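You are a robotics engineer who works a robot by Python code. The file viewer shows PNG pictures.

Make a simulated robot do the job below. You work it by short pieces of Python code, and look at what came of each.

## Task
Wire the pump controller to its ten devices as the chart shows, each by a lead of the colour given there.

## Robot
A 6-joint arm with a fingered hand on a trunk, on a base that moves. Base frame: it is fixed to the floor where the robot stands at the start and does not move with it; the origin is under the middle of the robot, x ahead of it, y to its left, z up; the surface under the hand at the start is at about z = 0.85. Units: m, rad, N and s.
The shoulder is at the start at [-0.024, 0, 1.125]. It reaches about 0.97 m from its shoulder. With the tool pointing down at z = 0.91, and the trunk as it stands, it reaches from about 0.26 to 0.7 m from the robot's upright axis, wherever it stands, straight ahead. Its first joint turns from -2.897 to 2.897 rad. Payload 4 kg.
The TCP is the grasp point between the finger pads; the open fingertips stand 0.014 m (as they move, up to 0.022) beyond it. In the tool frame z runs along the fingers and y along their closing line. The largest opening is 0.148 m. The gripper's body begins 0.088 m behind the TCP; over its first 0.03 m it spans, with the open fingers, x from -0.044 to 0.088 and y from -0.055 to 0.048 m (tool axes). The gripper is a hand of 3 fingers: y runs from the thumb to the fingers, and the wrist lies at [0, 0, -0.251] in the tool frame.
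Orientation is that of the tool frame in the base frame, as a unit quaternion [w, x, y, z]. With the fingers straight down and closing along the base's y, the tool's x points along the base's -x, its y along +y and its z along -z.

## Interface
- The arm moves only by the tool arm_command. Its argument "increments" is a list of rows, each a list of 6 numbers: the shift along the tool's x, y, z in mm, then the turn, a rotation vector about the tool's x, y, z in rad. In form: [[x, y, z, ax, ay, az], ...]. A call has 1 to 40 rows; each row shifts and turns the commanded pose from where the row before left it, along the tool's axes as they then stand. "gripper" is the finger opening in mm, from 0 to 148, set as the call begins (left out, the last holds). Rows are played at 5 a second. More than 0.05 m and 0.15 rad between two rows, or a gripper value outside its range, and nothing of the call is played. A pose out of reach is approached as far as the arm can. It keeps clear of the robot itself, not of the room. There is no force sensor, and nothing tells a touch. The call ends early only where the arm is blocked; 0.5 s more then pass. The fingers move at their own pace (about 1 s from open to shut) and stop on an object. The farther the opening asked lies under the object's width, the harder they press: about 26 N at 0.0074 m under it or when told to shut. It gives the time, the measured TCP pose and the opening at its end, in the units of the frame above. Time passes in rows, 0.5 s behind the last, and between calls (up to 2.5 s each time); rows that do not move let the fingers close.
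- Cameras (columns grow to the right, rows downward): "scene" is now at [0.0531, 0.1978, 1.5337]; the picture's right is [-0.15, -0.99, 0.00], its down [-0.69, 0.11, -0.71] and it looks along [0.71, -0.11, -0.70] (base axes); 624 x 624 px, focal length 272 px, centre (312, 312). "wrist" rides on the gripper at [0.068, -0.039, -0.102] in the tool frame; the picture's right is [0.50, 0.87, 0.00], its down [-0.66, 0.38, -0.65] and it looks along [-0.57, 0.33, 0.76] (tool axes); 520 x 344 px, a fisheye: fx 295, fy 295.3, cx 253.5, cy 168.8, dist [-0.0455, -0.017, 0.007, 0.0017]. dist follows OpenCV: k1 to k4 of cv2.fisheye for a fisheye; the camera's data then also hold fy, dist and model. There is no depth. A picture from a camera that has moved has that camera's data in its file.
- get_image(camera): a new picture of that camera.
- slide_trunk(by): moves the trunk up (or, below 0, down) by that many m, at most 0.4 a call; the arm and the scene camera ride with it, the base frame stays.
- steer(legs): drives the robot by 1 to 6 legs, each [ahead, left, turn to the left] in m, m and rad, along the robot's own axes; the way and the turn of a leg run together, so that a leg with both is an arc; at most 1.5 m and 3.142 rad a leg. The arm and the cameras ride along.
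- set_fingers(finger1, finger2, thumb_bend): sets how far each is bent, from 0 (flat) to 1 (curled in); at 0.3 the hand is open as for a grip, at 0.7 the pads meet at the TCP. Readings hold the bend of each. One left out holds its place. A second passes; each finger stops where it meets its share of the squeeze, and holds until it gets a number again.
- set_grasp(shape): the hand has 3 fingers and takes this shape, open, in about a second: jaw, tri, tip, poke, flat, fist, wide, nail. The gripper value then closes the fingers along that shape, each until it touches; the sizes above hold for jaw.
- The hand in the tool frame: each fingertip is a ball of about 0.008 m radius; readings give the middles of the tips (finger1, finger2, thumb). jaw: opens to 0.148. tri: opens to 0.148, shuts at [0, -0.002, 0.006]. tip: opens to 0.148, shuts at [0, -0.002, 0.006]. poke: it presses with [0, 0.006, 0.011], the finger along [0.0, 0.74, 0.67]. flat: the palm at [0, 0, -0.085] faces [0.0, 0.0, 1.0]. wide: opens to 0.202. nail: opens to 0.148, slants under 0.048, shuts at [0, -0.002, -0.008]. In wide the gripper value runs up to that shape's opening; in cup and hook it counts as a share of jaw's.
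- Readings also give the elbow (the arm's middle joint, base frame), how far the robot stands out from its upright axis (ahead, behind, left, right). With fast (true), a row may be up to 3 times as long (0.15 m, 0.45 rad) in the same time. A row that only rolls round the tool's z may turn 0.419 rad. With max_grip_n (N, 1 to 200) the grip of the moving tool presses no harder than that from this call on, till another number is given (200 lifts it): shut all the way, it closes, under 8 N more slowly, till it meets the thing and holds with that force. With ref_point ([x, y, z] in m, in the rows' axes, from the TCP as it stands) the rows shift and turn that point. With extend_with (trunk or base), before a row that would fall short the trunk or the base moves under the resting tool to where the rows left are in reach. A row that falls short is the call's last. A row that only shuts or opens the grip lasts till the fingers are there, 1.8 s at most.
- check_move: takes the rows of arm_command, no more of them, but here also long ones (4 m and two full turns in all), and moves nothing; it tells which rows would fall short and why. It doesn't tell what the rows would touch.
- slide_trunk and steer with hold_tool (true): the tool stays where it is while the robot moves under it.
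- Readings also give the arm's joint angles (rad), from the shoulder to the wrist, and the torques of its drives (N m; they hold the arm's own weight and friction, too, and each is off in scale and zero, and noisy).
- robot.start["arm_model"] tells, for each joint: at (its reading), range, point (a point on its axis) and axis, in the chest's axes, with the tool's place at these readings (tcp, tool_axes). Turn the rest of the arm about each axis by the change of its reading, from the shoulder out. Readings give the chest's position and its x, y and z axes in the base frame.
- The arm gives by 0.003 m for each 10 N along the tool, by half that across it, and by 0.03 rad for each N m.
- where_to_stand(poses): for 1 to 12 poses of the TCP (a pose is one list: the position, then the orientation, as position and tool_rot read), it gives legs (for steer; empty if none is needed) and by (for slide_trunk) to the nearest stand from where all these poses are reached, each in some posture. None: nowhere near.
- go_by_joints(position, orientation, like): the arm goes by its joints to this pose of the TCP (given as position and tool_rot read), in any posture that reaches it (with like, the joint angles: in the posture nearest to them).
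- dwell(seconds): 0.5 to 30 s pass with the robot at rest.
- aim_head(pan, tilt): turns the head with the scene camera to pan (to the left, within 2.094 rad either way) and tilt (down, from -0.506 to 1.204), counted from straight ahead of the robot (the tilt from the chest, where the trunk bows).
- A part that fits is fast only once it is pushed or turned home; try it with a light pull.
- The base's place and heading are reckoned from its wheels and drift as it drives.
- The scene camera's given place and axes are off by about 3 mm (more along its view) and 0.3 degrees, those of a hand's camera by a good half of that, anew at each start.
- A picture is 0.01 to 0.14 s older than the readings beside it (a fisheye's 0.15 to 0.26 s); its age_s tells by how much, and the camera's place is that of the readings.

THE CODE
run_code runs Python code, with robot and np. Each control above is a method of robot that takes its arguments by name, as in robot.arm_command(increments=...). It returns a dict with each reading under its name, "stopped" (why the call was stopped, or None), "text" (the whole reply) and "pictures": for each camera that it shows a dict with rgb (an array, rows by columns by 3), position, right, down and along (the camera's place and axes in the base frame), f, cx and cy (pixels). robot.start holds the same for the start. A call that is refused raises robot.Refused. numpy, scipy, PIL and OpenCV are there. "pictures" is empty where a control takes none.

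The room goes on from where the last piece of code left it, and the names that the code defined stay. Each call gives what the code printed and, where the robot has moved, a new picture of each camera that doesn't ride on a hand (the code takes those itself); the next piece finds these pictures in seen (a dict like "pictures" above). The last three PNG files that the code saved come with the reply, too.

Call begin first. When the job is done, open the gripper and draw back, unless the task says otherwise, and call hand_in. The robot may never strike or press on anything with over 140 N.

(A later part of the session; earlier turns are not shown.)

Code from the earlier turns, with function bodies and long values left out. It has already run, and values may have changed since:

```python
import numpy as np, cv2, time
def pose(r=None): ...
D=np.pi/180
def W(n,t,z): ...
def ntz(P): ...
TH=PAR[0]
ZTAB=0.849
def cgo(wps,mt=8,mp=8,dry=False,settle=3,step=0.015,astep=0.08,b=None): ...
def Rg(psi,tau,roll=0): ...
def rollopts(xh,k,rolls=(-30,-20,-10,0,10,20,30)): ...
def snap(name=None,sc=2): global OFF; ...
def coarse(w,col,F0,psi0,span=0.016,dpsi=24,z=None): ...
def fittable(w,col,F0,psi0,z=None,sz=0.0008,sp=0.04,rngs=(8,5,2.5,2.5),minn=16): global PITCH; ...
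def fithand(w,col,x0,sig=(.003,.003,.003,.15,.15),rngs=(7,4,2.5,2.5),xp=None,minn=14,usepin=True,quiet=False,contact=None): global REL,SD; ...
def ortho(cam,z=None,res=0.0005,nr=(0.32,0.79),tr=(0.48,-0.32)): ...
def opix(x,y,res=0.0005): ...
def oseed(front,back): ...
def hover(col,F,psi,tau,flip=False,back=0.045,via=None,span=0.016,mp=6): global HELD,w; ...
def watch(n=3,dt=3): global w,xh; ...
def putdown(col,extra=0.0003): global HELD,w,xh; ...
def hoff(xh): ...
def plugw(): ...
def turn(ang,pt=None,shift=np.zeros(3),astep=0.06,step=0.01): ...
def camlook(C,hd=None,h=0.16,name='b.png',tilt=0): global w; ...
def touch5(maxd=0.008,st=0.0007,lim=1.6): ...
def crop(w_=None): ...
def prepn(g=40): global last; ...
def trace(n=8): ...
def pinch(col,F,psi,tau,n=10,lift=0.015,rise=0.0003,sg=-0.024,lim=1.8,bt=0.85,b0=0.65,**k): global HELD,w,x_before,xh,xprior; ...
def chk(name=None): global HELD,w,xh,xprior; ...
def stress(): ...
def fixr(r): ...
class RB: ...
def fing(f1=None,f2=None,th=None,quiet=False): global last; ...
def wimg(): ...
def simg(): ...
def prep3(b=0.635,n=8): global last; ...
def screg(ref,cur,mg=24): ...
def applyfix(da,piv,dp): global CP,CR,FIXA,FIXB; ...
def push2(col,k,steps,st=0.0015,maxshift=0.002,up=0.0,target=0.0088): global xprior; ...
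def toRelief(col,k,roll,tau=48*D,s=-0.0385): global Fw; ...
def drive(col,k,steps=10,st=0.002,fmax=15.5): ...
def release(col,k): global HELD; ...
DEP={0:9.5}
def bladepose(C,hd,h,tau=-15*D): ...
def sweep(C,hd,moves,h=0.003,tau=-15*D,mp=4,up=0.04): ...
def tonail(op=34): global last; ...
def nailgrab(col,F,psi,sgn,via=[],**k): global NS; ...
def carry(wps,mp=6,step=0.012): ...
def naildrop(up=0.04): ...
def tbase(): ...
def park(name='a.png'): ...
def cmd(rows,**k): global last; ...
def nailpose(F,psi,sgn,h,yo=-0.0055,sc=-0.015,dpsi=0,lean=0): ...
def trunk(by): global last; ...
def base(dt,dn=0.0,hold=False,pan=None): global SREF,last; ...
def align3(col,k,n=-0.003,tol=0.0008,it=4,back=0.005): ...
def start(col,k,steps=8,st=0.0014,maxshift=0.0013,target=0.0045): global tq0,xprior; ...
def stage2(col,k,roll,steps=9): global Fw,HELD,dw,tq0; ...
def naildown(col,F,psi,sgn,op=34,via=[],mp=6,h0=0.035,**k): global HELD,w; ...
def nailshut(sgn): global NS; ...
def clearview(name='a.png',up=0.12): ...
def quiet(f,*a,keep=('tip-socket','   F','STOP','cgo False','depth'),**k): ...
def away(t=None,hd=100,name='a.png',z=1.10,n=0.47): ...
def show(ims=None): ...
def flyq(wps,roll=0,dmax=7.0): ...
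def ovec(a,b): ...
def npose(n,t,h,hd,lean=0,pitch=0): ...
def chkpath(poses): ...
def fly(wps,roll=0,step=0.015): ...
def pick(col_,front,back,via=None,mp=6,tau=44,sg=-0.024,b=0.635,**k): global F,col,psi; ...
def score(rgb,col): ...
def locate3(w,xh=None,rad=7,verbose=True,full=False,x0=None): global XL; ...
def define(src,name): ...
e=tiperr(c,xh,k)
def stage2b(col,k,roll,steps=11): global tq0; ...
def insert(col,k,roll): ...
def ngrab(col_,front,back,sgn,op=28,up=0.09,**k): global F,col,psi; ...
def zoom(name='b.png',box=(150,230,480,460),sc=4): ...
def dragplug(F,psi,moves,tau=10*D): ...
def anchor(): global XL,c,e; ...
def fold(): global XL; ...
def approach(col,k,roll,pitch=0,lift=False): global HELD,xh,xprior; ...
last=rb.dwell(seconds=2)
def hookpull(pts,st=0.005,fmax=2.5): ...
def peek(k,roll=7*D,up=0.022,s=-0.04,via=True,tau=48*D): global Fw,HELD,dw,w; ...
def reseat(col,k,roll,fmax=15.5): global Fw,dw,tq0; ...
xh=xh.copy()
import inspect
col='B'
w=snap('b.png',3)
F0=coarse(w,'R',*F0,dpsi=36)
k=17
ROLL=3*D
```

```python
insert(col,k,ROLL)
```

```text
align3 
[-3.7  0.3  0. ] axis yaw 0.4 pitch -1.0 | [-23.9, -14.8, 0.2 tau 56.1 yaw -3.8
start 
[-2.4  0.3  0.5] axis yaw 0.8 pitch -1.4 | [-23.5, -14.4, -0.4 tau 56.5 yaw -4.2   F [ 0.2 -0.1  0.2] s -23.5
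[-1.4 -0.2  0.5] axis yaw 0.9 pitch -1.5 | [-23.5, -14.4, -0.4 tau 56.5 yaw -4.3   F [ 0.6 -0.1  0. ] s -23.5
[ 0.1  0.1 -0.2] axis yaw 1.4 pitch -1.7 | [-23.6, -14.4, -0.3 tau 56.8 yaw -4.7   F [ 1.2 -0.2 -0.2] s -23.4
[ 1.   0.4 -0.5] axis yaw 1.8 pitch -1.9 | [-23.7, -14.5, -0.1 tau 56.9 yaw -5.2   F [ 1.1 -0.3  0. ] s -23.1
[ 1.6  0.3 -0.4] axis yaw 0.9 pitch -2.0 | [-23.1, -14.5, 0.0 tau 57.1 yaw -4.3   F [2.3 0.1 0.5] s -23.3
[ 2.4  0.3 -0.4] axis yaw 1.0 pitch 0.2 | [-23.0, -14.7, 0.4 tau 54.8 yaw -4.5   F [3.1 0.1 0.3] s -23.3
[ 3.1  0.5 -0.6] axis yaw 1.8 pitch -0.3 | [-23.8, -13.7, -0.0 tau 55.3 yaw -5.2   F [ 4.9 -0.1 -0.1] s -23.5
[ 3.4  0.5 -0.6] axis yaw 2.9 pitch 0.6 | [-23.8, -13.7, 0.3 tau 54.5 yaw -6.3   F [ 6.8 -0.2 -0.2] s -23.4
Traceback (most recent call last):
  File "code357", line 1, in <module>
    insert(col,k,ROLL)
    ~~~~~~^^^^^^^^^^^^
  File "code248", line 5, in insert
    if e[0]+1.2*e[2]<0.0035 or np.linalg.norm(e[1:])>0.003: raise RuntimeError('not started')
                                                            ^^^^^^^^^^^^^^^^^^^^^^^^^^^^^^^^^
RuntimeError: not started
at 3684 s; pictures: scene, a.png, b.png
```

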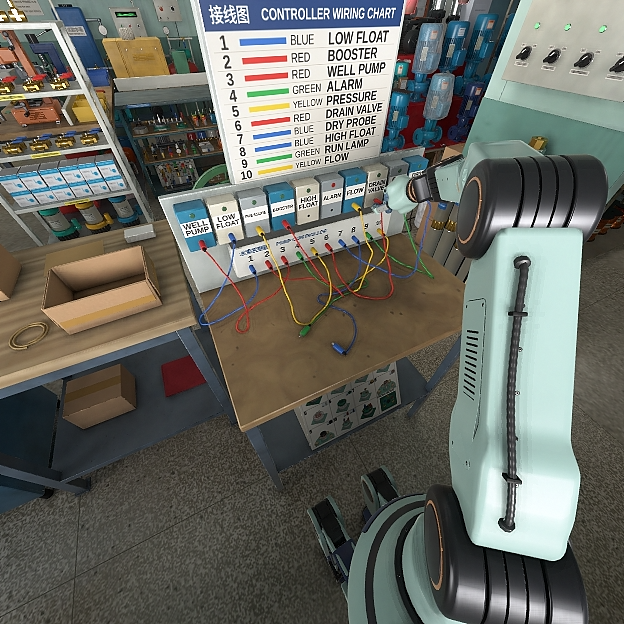

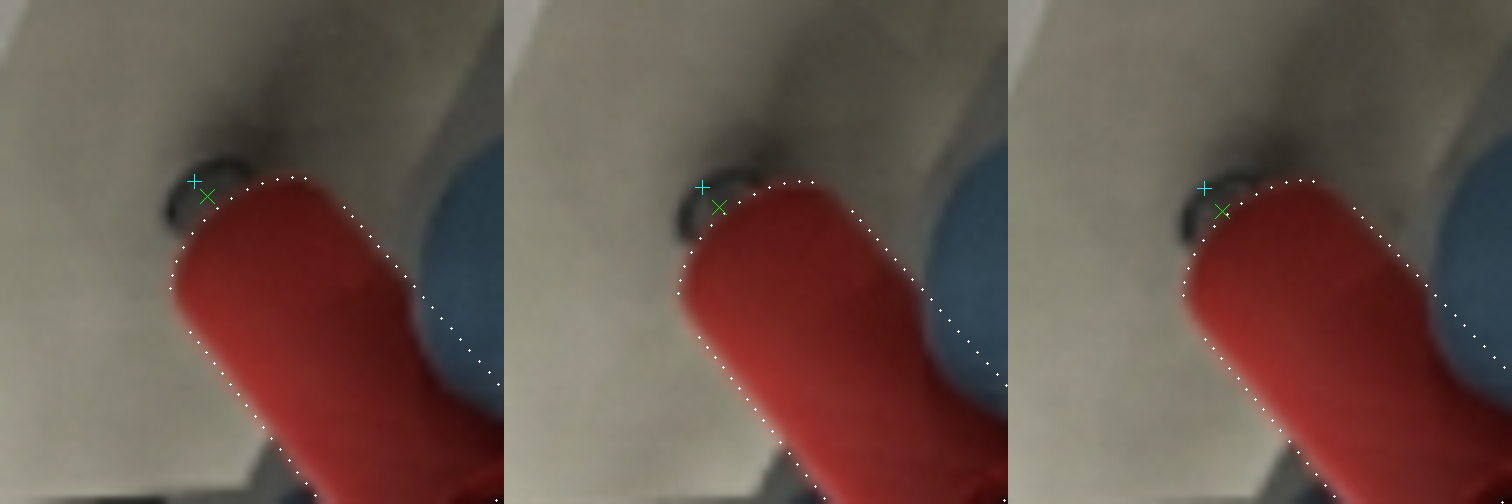

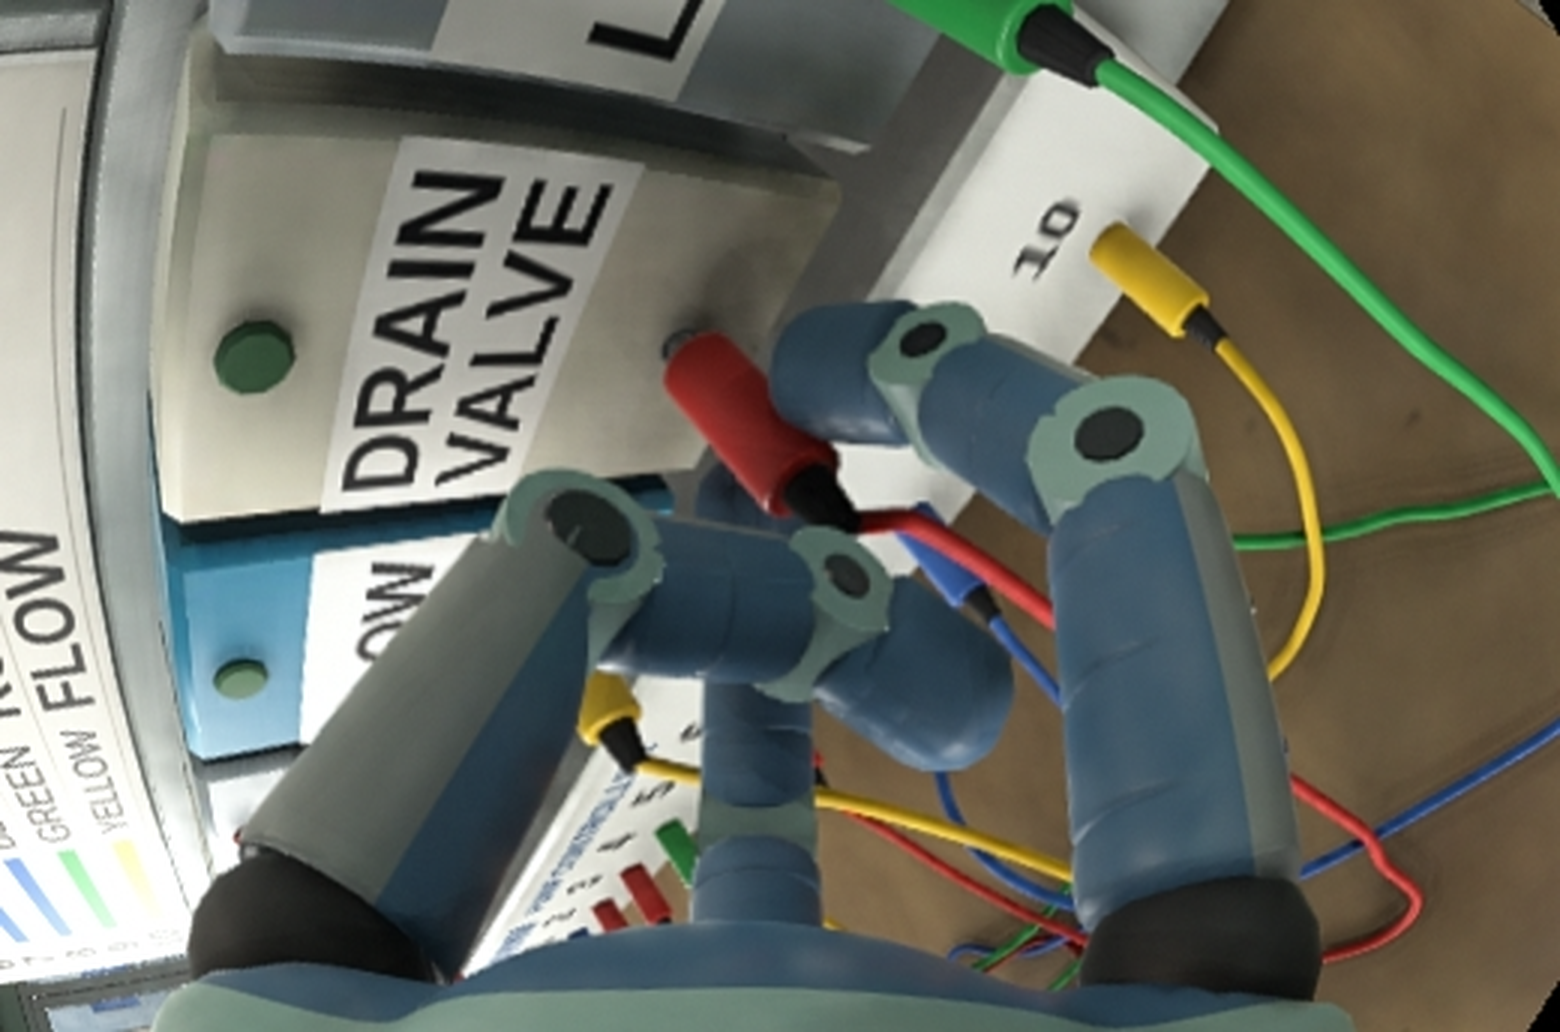

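```python
quiet(start,col,k,steps=2,target=0.0045)
```

```text
start 
[ 4.2  0.4 -0.4] axis yaw 2.3 pitch 1.1 | [-22.9, -13.5, 0.3 tau 53.9 yaw -5.8   F [-0.7  0.4  0.7] s -22.6
[ 4.6  0.6 -0.7] axis yaw 3.9 pitch 0.9 | [-22.9, -13.6, 0.6 tau 54.2 yaw -7.3   F [0.6 0.  1. ] s -22.3
at 3685 s; pictures: scene, a.png, b.png
```

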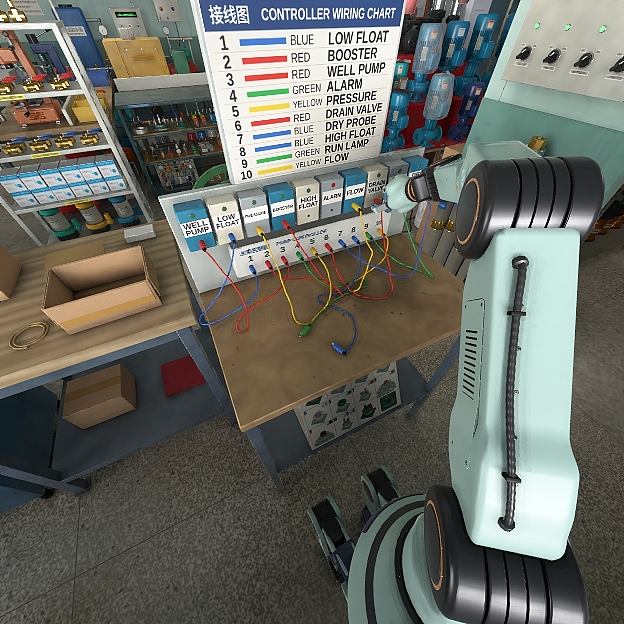

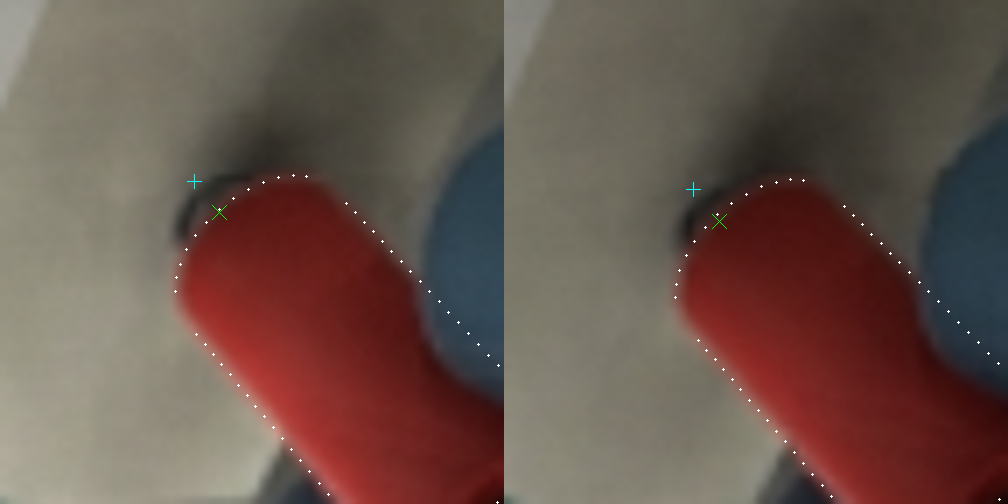

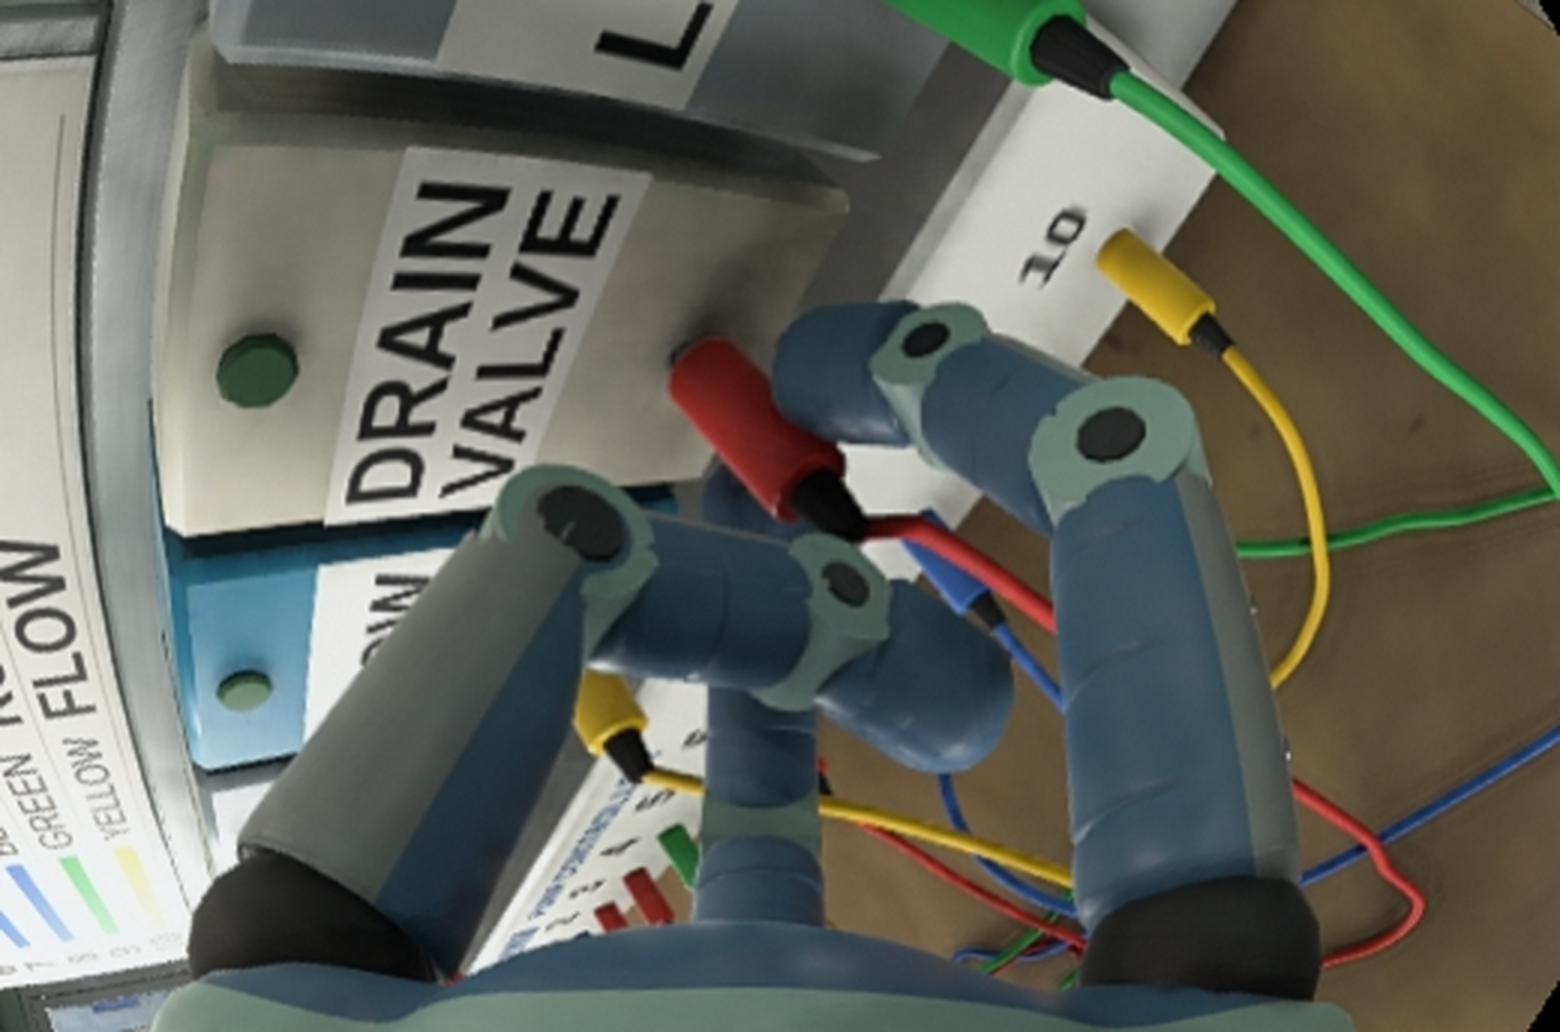

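```python
quiet(stage2,col,k,ROLL,steps=12)
if e[0]+1.2*e[2]<0.0087: raise RuntimeError('not home')
im=quiet(release,col,k);DEP[k]=round((e[0]+1.2*e[2])*1000,1);show([im]);print({a:float(b) for a,b in DEP.items()})
```

```text
stage2 
[ 4.8  0.8 -0.9] axis yaw 3.4 pitch 0.3 | [-32.7, -22.5, -6.7 tau 54.9 yaw -6.8
[ 5.2  0.9 -0.9] axis yaw 2.8 pitch 1.6 | [-43.3, -22.8, -0.5 tau 46.5 yaw -3.1
[ 5.   0.9 -0.9] axis yaw 3.0 pitch 1.3 | [-44.2, -22.0, -3.2 tau 46.8 yaw -3.4
[ 4.8  0.8 -0.9] axis yaw 1.8 pitch -4.4 | [-38.1, -9.5, -2.3 tau 52.3 yaw -1.7
[ 4.4  0.5 -0.5] axis yaw 0.7 pitch -5.1 | [-36.8, -9.0, -2.6 tau 53.0 yaw -0.8   F [ 7.6 -0.1  0.1]
[ 5.1  0.4 -0.4] axis yaw -0.9 pitch -0.1 | [-35.9, -9.6, 0.3 tau 47.9 yaw 0.7   F [ 8.8 -0.1  1.5]
[ 6.5  0.7 -0.8] axis yaw 0.0 pitch -1.9 | [-35.9, -9.6, -2.1 tau 49.7 yaw -0.2   F [12.5 -0.9  1.3]
[ 7.6  0.6 -0.8] axis yaw -1.1 pitch -2.5 | [-35.6, -9.9, -3.1 tau 50.2 yaw 1.1   F [11.5 -1.2  0.9]
[ 9.8  0.8 -1.1] axis yaw -0.1 pitch -2.6 | [-35.7, -9.9, -3.5 tau 50.3 yaw 0.1   F [11.5 -1.6  1.6]
[ 9.9  0.7 -0.9] axis yaw -0.2 pitch -1.2 | [-35.5, -9.2, -2.8 tau 48.8 yaw 0.2   F [14.5 -2.2  2.5]
[10.1  0.7 -0.8] axis yaw -0.8 pitch 0.1 | [-35.2, -9.2, -2.5 tau 47.4 yaw 0.6   F [16.6 -1.9  2.3]
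release 
[10.5  0.9 -1.1] axis yaw -1.1 pitch 0.5 | [-40.2, -24.3, -5.8 tau 47.4 yaw 0.7
{0: 9.5, 1: 9.1, 11: 9.5, 3: 8.7, 2: 9.1, 10: 10.9, 4: 9.1, 13: 8.8, 12: 9.2, 7: 9.0, 5: 8.9, 6: 9.1, 8: 8.8, 9: 9.1, 16: 9.6, 18: 9.3, 19: 9.3, 17: 9.1}
at 3704 s; pictures: scene, a.png, b.png
```

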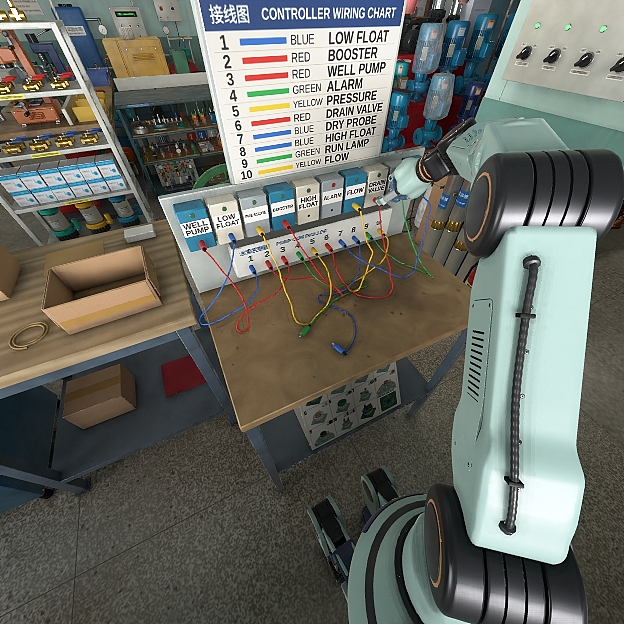

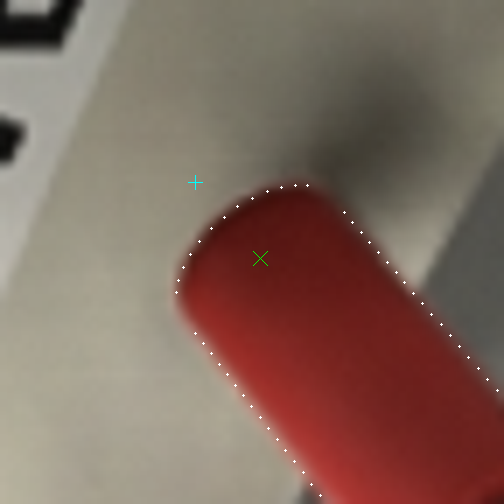

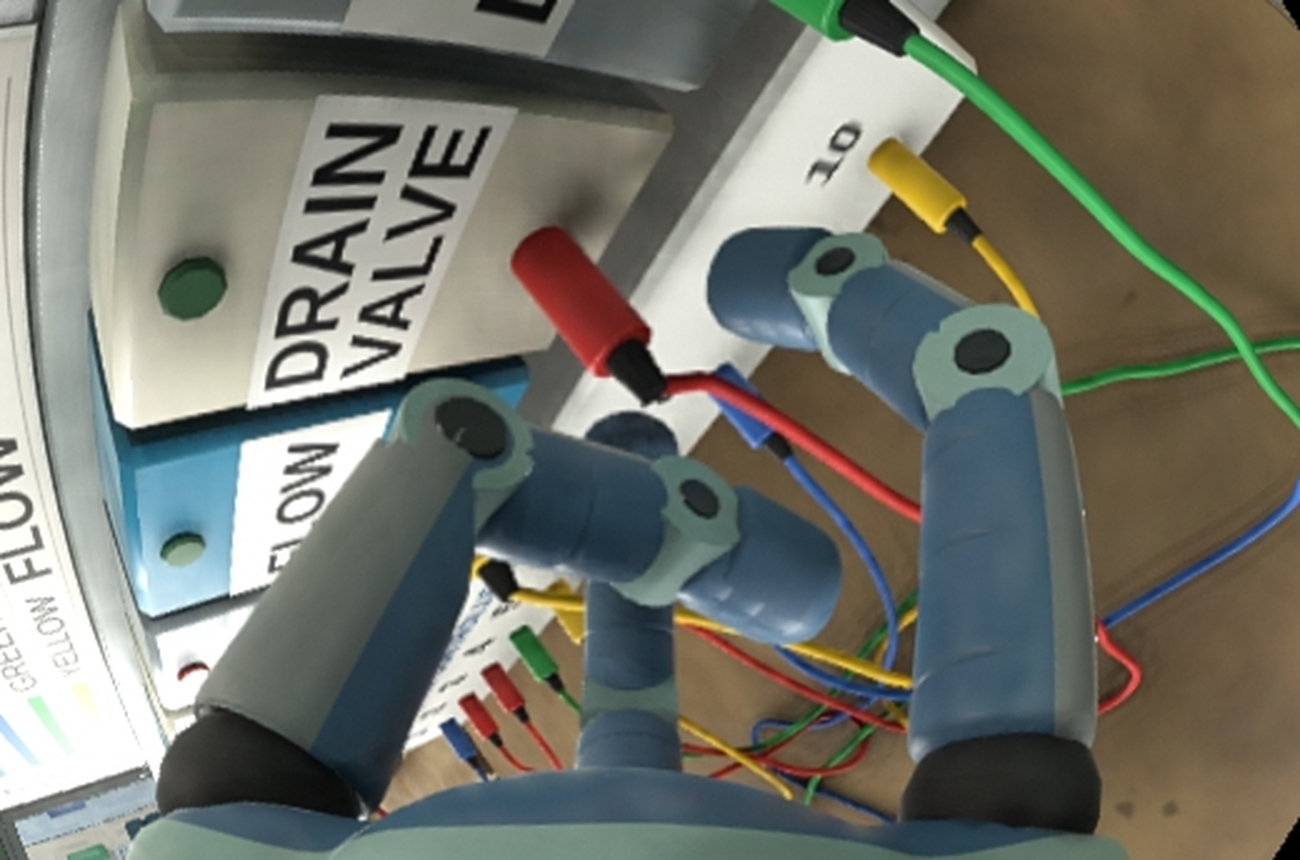

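```python
away(-0.1,hd=90,name='c.png',z=1.14)
tonail(28)
cgo([(W(.48,.0,1.10),Rg(100*D,10*D))],step=0.03,astep=0.12,b=(0.6,0.6,0.6))
camlook(W(.585,.07,ZTAB),hd=TH+120*D,h=0.27,name='b.png');ortho(w).save('a.png')
```

```text
cgo True 16 rows dip 0 err 0.0000 jump 0.10 table 232.2 tip panel 37.7 tip-plug17 j6 0.82..1.88 qend [0.84 0.59 0.   0.74 0.44 1.88 1.03]
at ntz [ 0.4702 -0.0995  1.1412] err [0.1 0.6 1.2] [ 3.  -4.6 -0.5] j [0.84, 0.576, 0.0, 0.759, 0.438, 1.873, 1.021]
cgo True 4 rows dip 0 err 0.0000 jump 0.16 table 244.1 dip panel 157.5 cam j6 1.53..1.77 qend [0.6  0.31 0.   1.25 0.25 1.53 0.98]
at ntz [0.4792 0.0001 1.1009] err [-0.8 -0.   0.9] [ 2.5 -2.5  2.8] j [0.6, 0.309, 0.0, 1.248, 0.251, 1.531, 0.977]
cgo True 7 rows dip 0 err 0.0000 jump 0.05 table 163.9 dip panel 73.2 cam-plug13 j6 1.34..1.49 qend [0.27 0.49 0.   1.14 0.05 1.34 0.77]
at ntz [0.5912 0.088  1.0187] err [-1.9 -0.1  2.3] [0.  0.  4.6] j [0.271, 0.483, 0.0, 1.152, 0.051, 1.33, 0.77]
at 3716 s; pictures: scene, c.png, b.png, a.png
```

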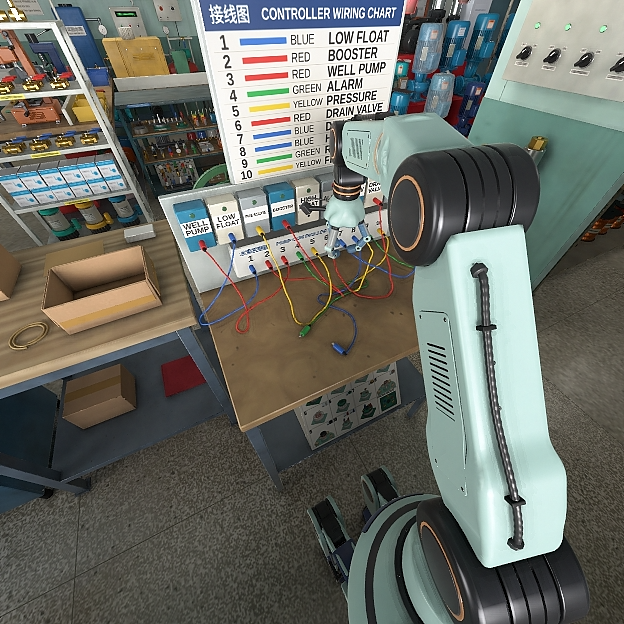

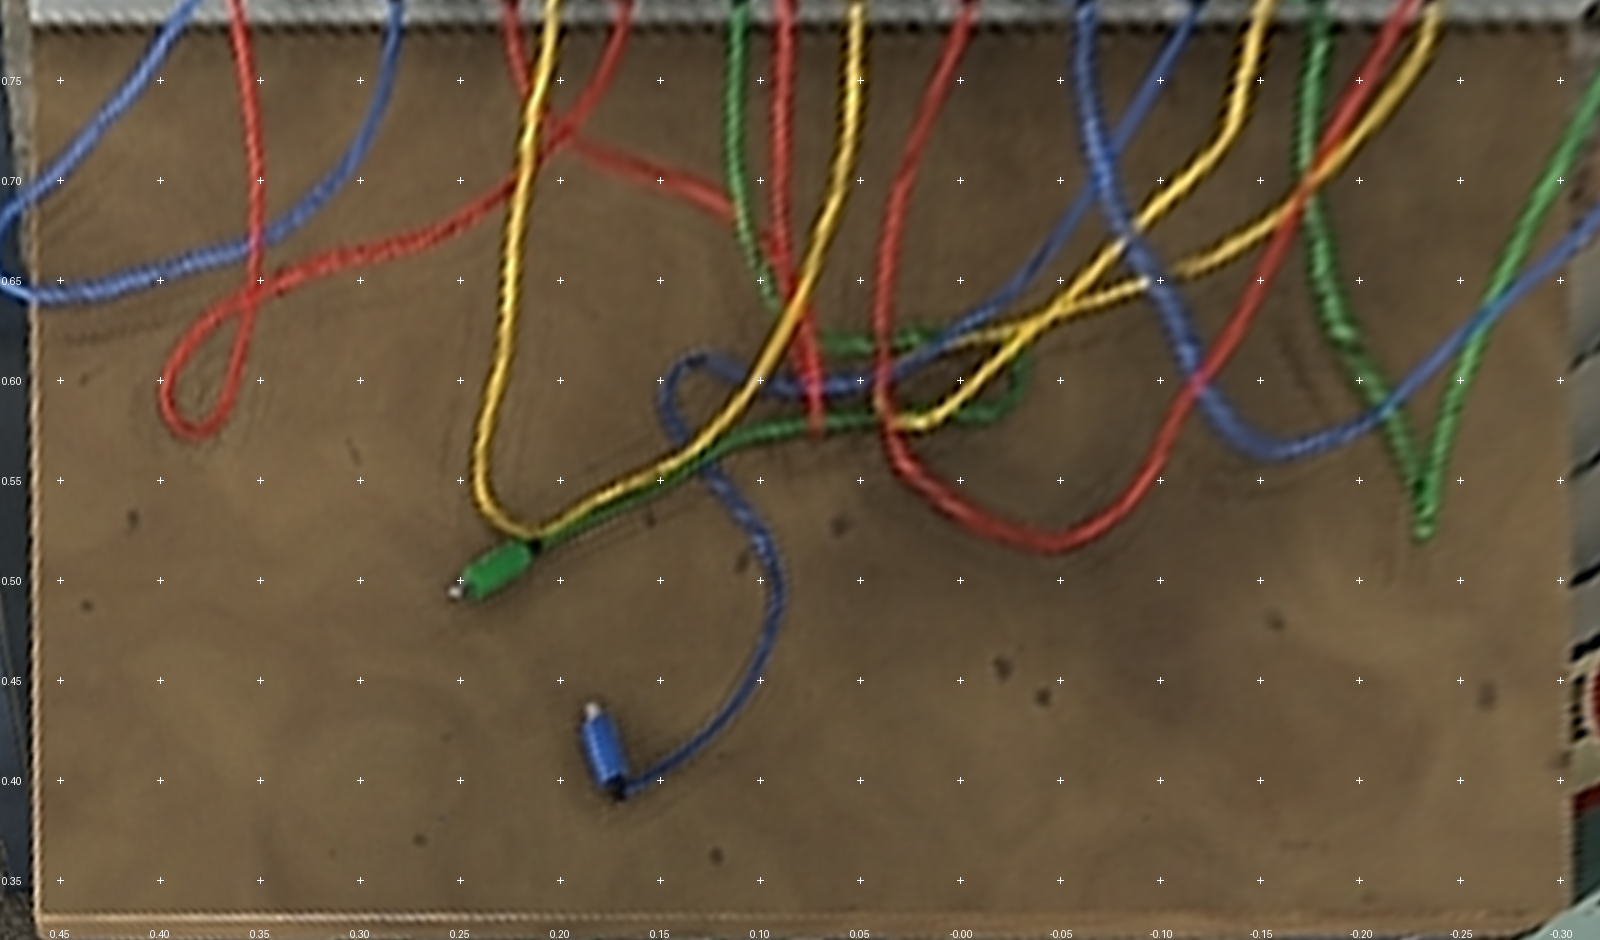

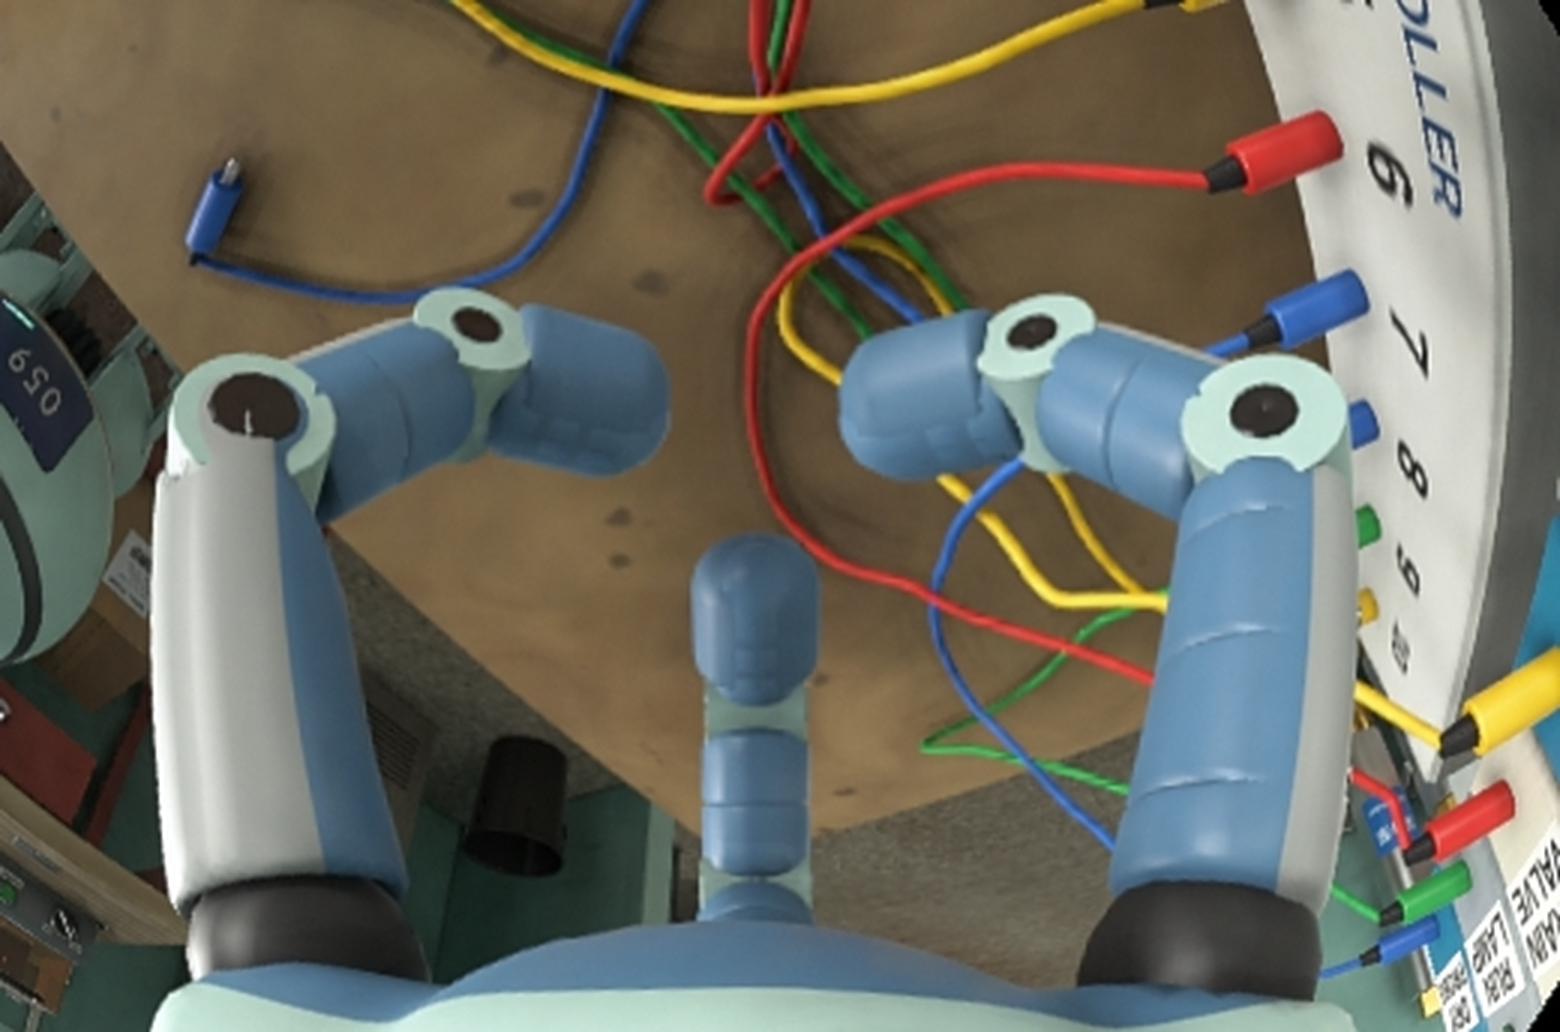

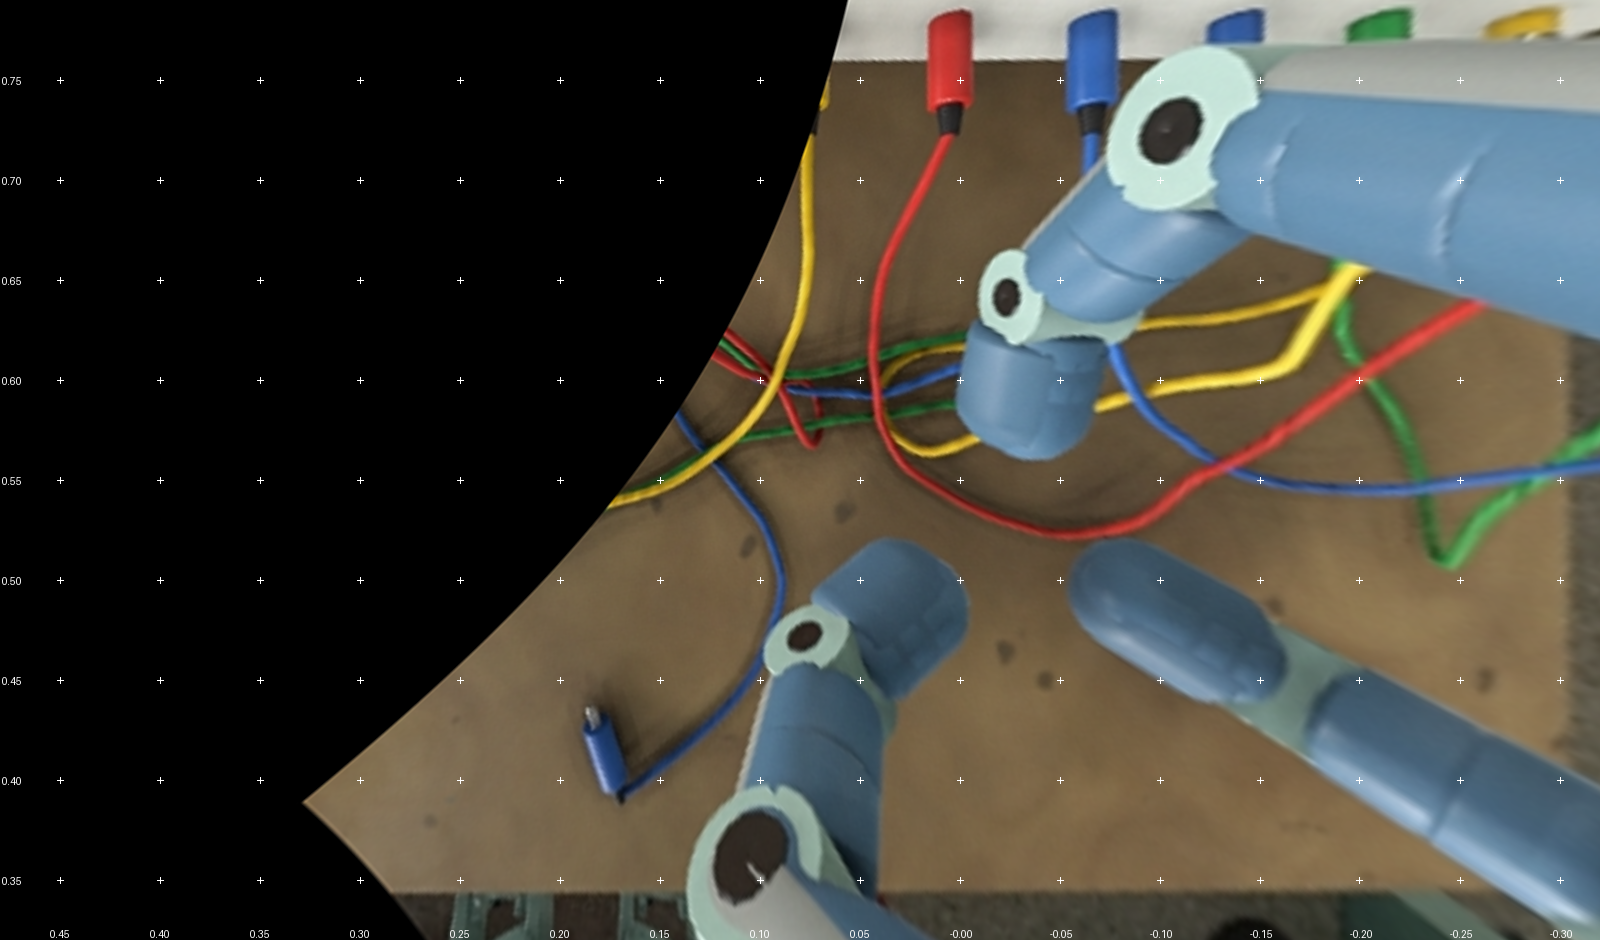

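```python
col='G';F,psi=oseed((472,590),(528,555));print(ntz(F),psi/D)
cgo([(W(.50,.12,1.03),Rg(160*D,0)),(W(.48,.22,.99),Rg(200*D,0)),nailpose(F,psi,1,0.06)],mt=-5,mp=6,settle=2,step=0.025,astep=0.12,b=(0.6,0.6,0.6))
w=snap('b.png',3);ortho(w).save('a.png');F,psi=coarse(w,col,F,psi);F,psi,im=fittable(w,col,F,psi,minn=12)
```

```text
[0.4958 0.2427 0.856 ] 133.49236240666366
cgo True 15 rows dip 0 err 0.0000 jump 0.10 table 57.5 dip panel 90.5 cam-plug13 j6 0.88..1.30 qend [ 0.01  0.32  0.    1.76  0.    0.88 -0.56]
at ntz [0.5073 0.2338 0.9099] err [-1.3  0.6 -0.1] [-1.1  2.6  2. ] j [0.002, 0.314, 0.0, 1.761, -0.003, 0.887, -0.555]
coarse 1.00 moved 2.8 mm
fit ntz [0.5    0.2453 0.8544] psi 132.3 pitch 1.8 {0: (48, 0.19), 1: (6, 0.02), 2: (9, 0.01), 4: (4, 1.65)}
at 3719 s; pictures: scene, b.png, a.png
```

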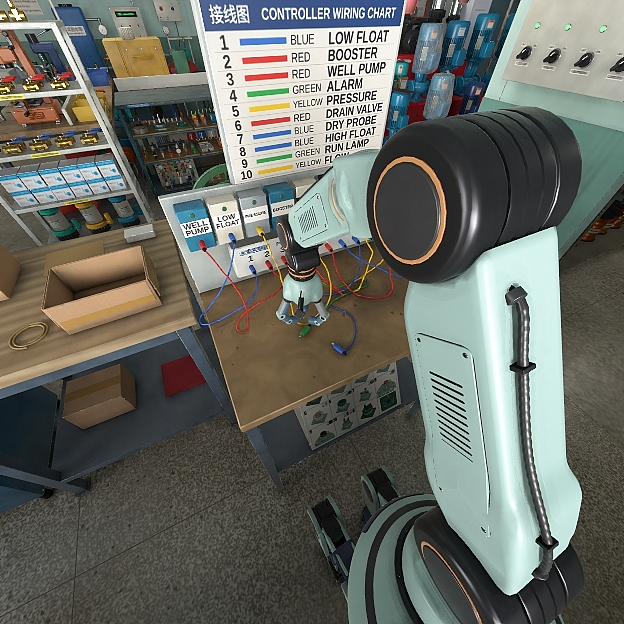

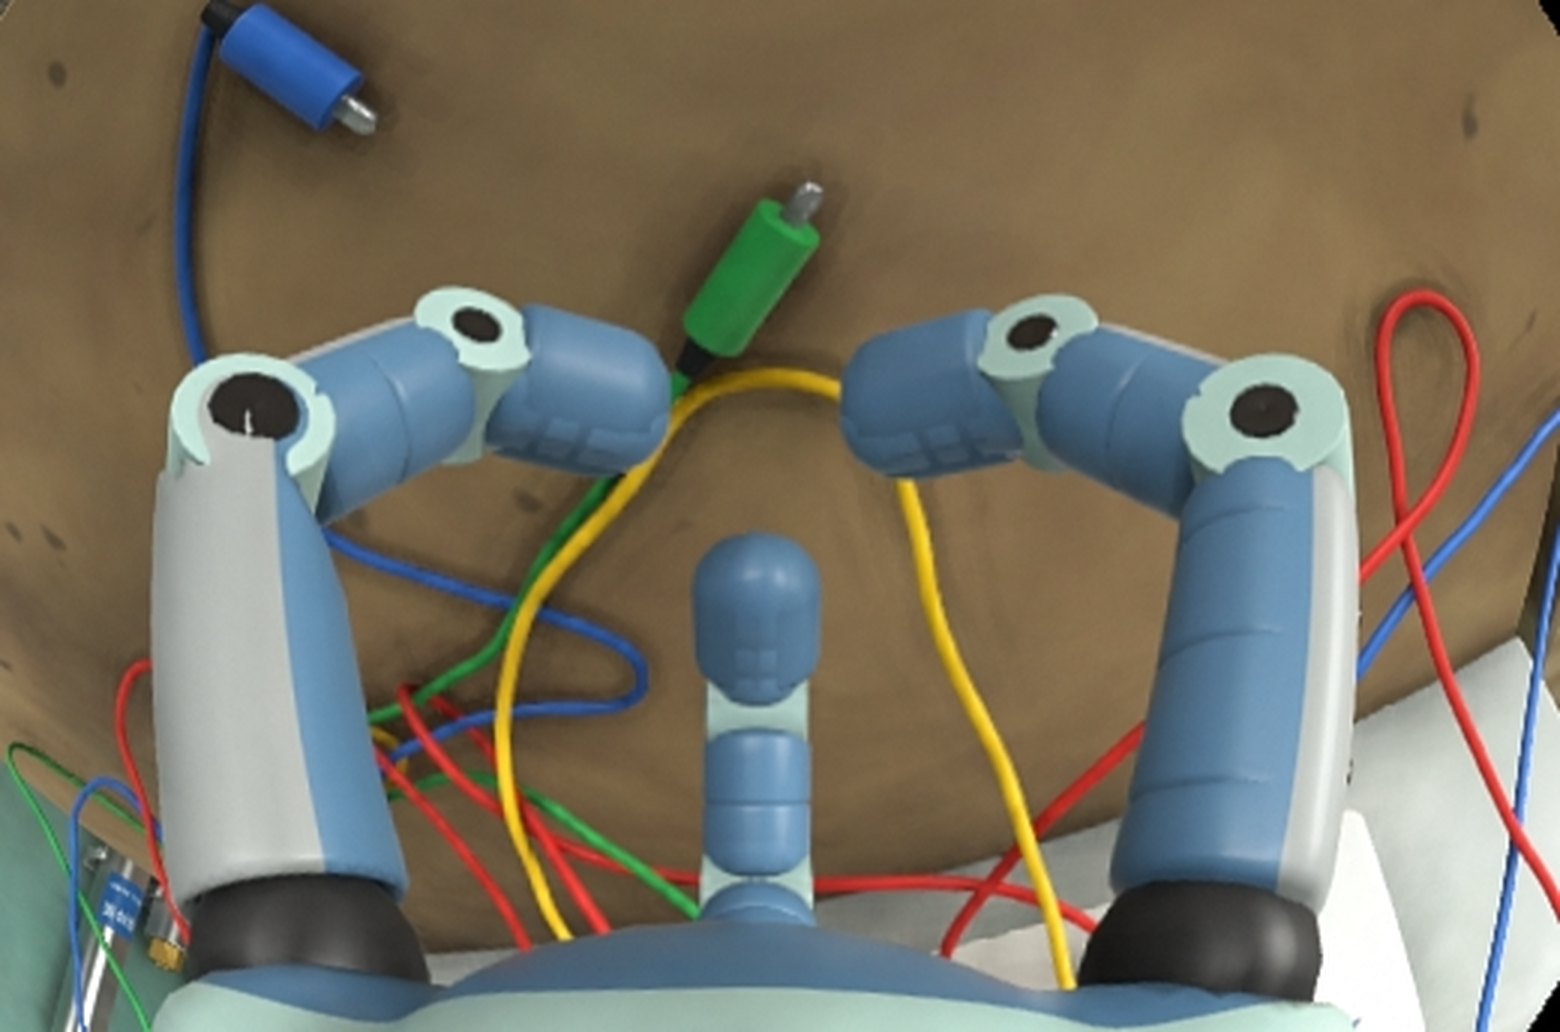

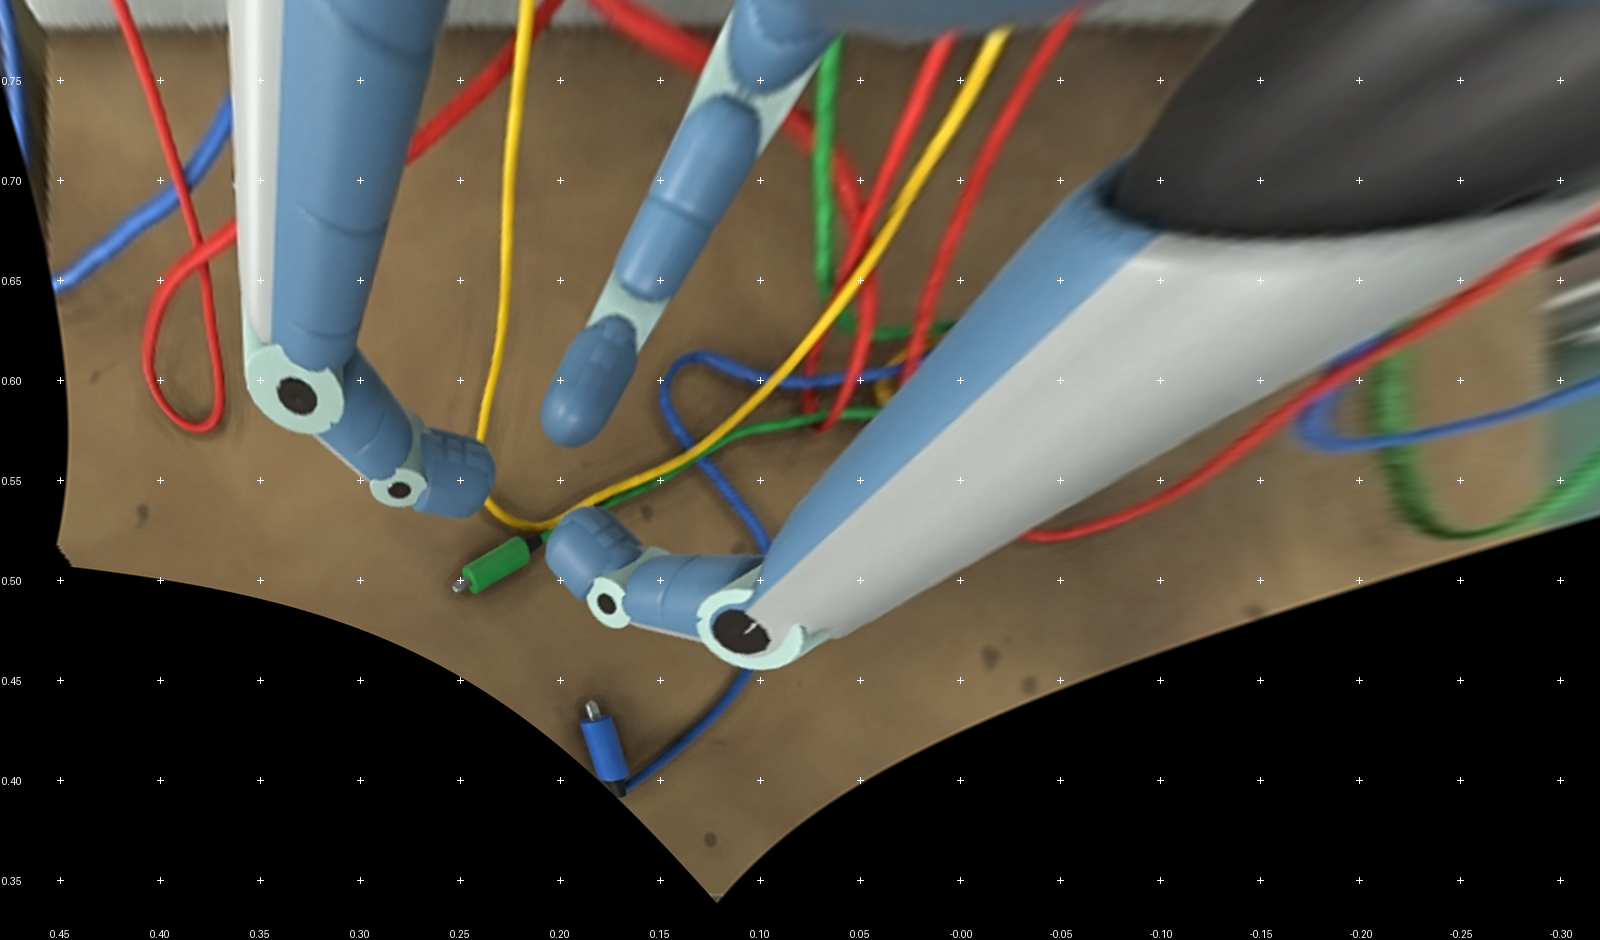

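```python
wp=[nailpose(F,psi,1,0.10)]+[nailpose(F,psi,1,0.10,dpsi=-a*D) for a in(60,120,180)]
cgo(wp,mt=-5,mp=6,settle=0,step=0.02,astep=0.12,b=(0.6,0.6,0.6))
F,psi=quiet(naildown,col,F,psi,-1,op=24,via=[],keep=('touch','no touch','cgo False','fit'),sc=-0.014)
print(ntz(pose()[0]),last['joint angles'])
```

```text
cgo True 30 rows dip 0 err 0.0000 jump 0.12 table 70.8 dip panel 77.5 cam-plug12 j6 0.92..0.98 qend [0.01 0.25 0.   1.73 0.   0.97 2.59]
at ntz [0.502  0.2315 0.951 ] err [-1.3  1.7  1. ] [ 5.2  2.1 -5.4] j [0.012, 0.248, 0.0, 1.738, 0.007, 0.972, 2.595]
naildown 
fit ntz [0.4969 0.2462 0.8543] psi 131.8 pitch 1.0 {0: (47, 0.13), 1: (6, 0.08), 3: (9, 0.2), 4: (6, 0.25)}
fit ntz [0.4978 0.2459 0.855 ] psi 130.8 pitch 1.2 {0: (38, 0.11), 1: (6, 0.01), 3: (9, 0.35), 4: (6, 0.25)}
touch after 4.2 mm [ 2.09  0.26 -0.05] z 0.8511
[0.4995 0.2318 0.8496] [0.01, 0.394, 0.0, 1.836, 0.009, 0.728, 2.615]
at 3733 s; pictures: scene, b.png, a.png
```

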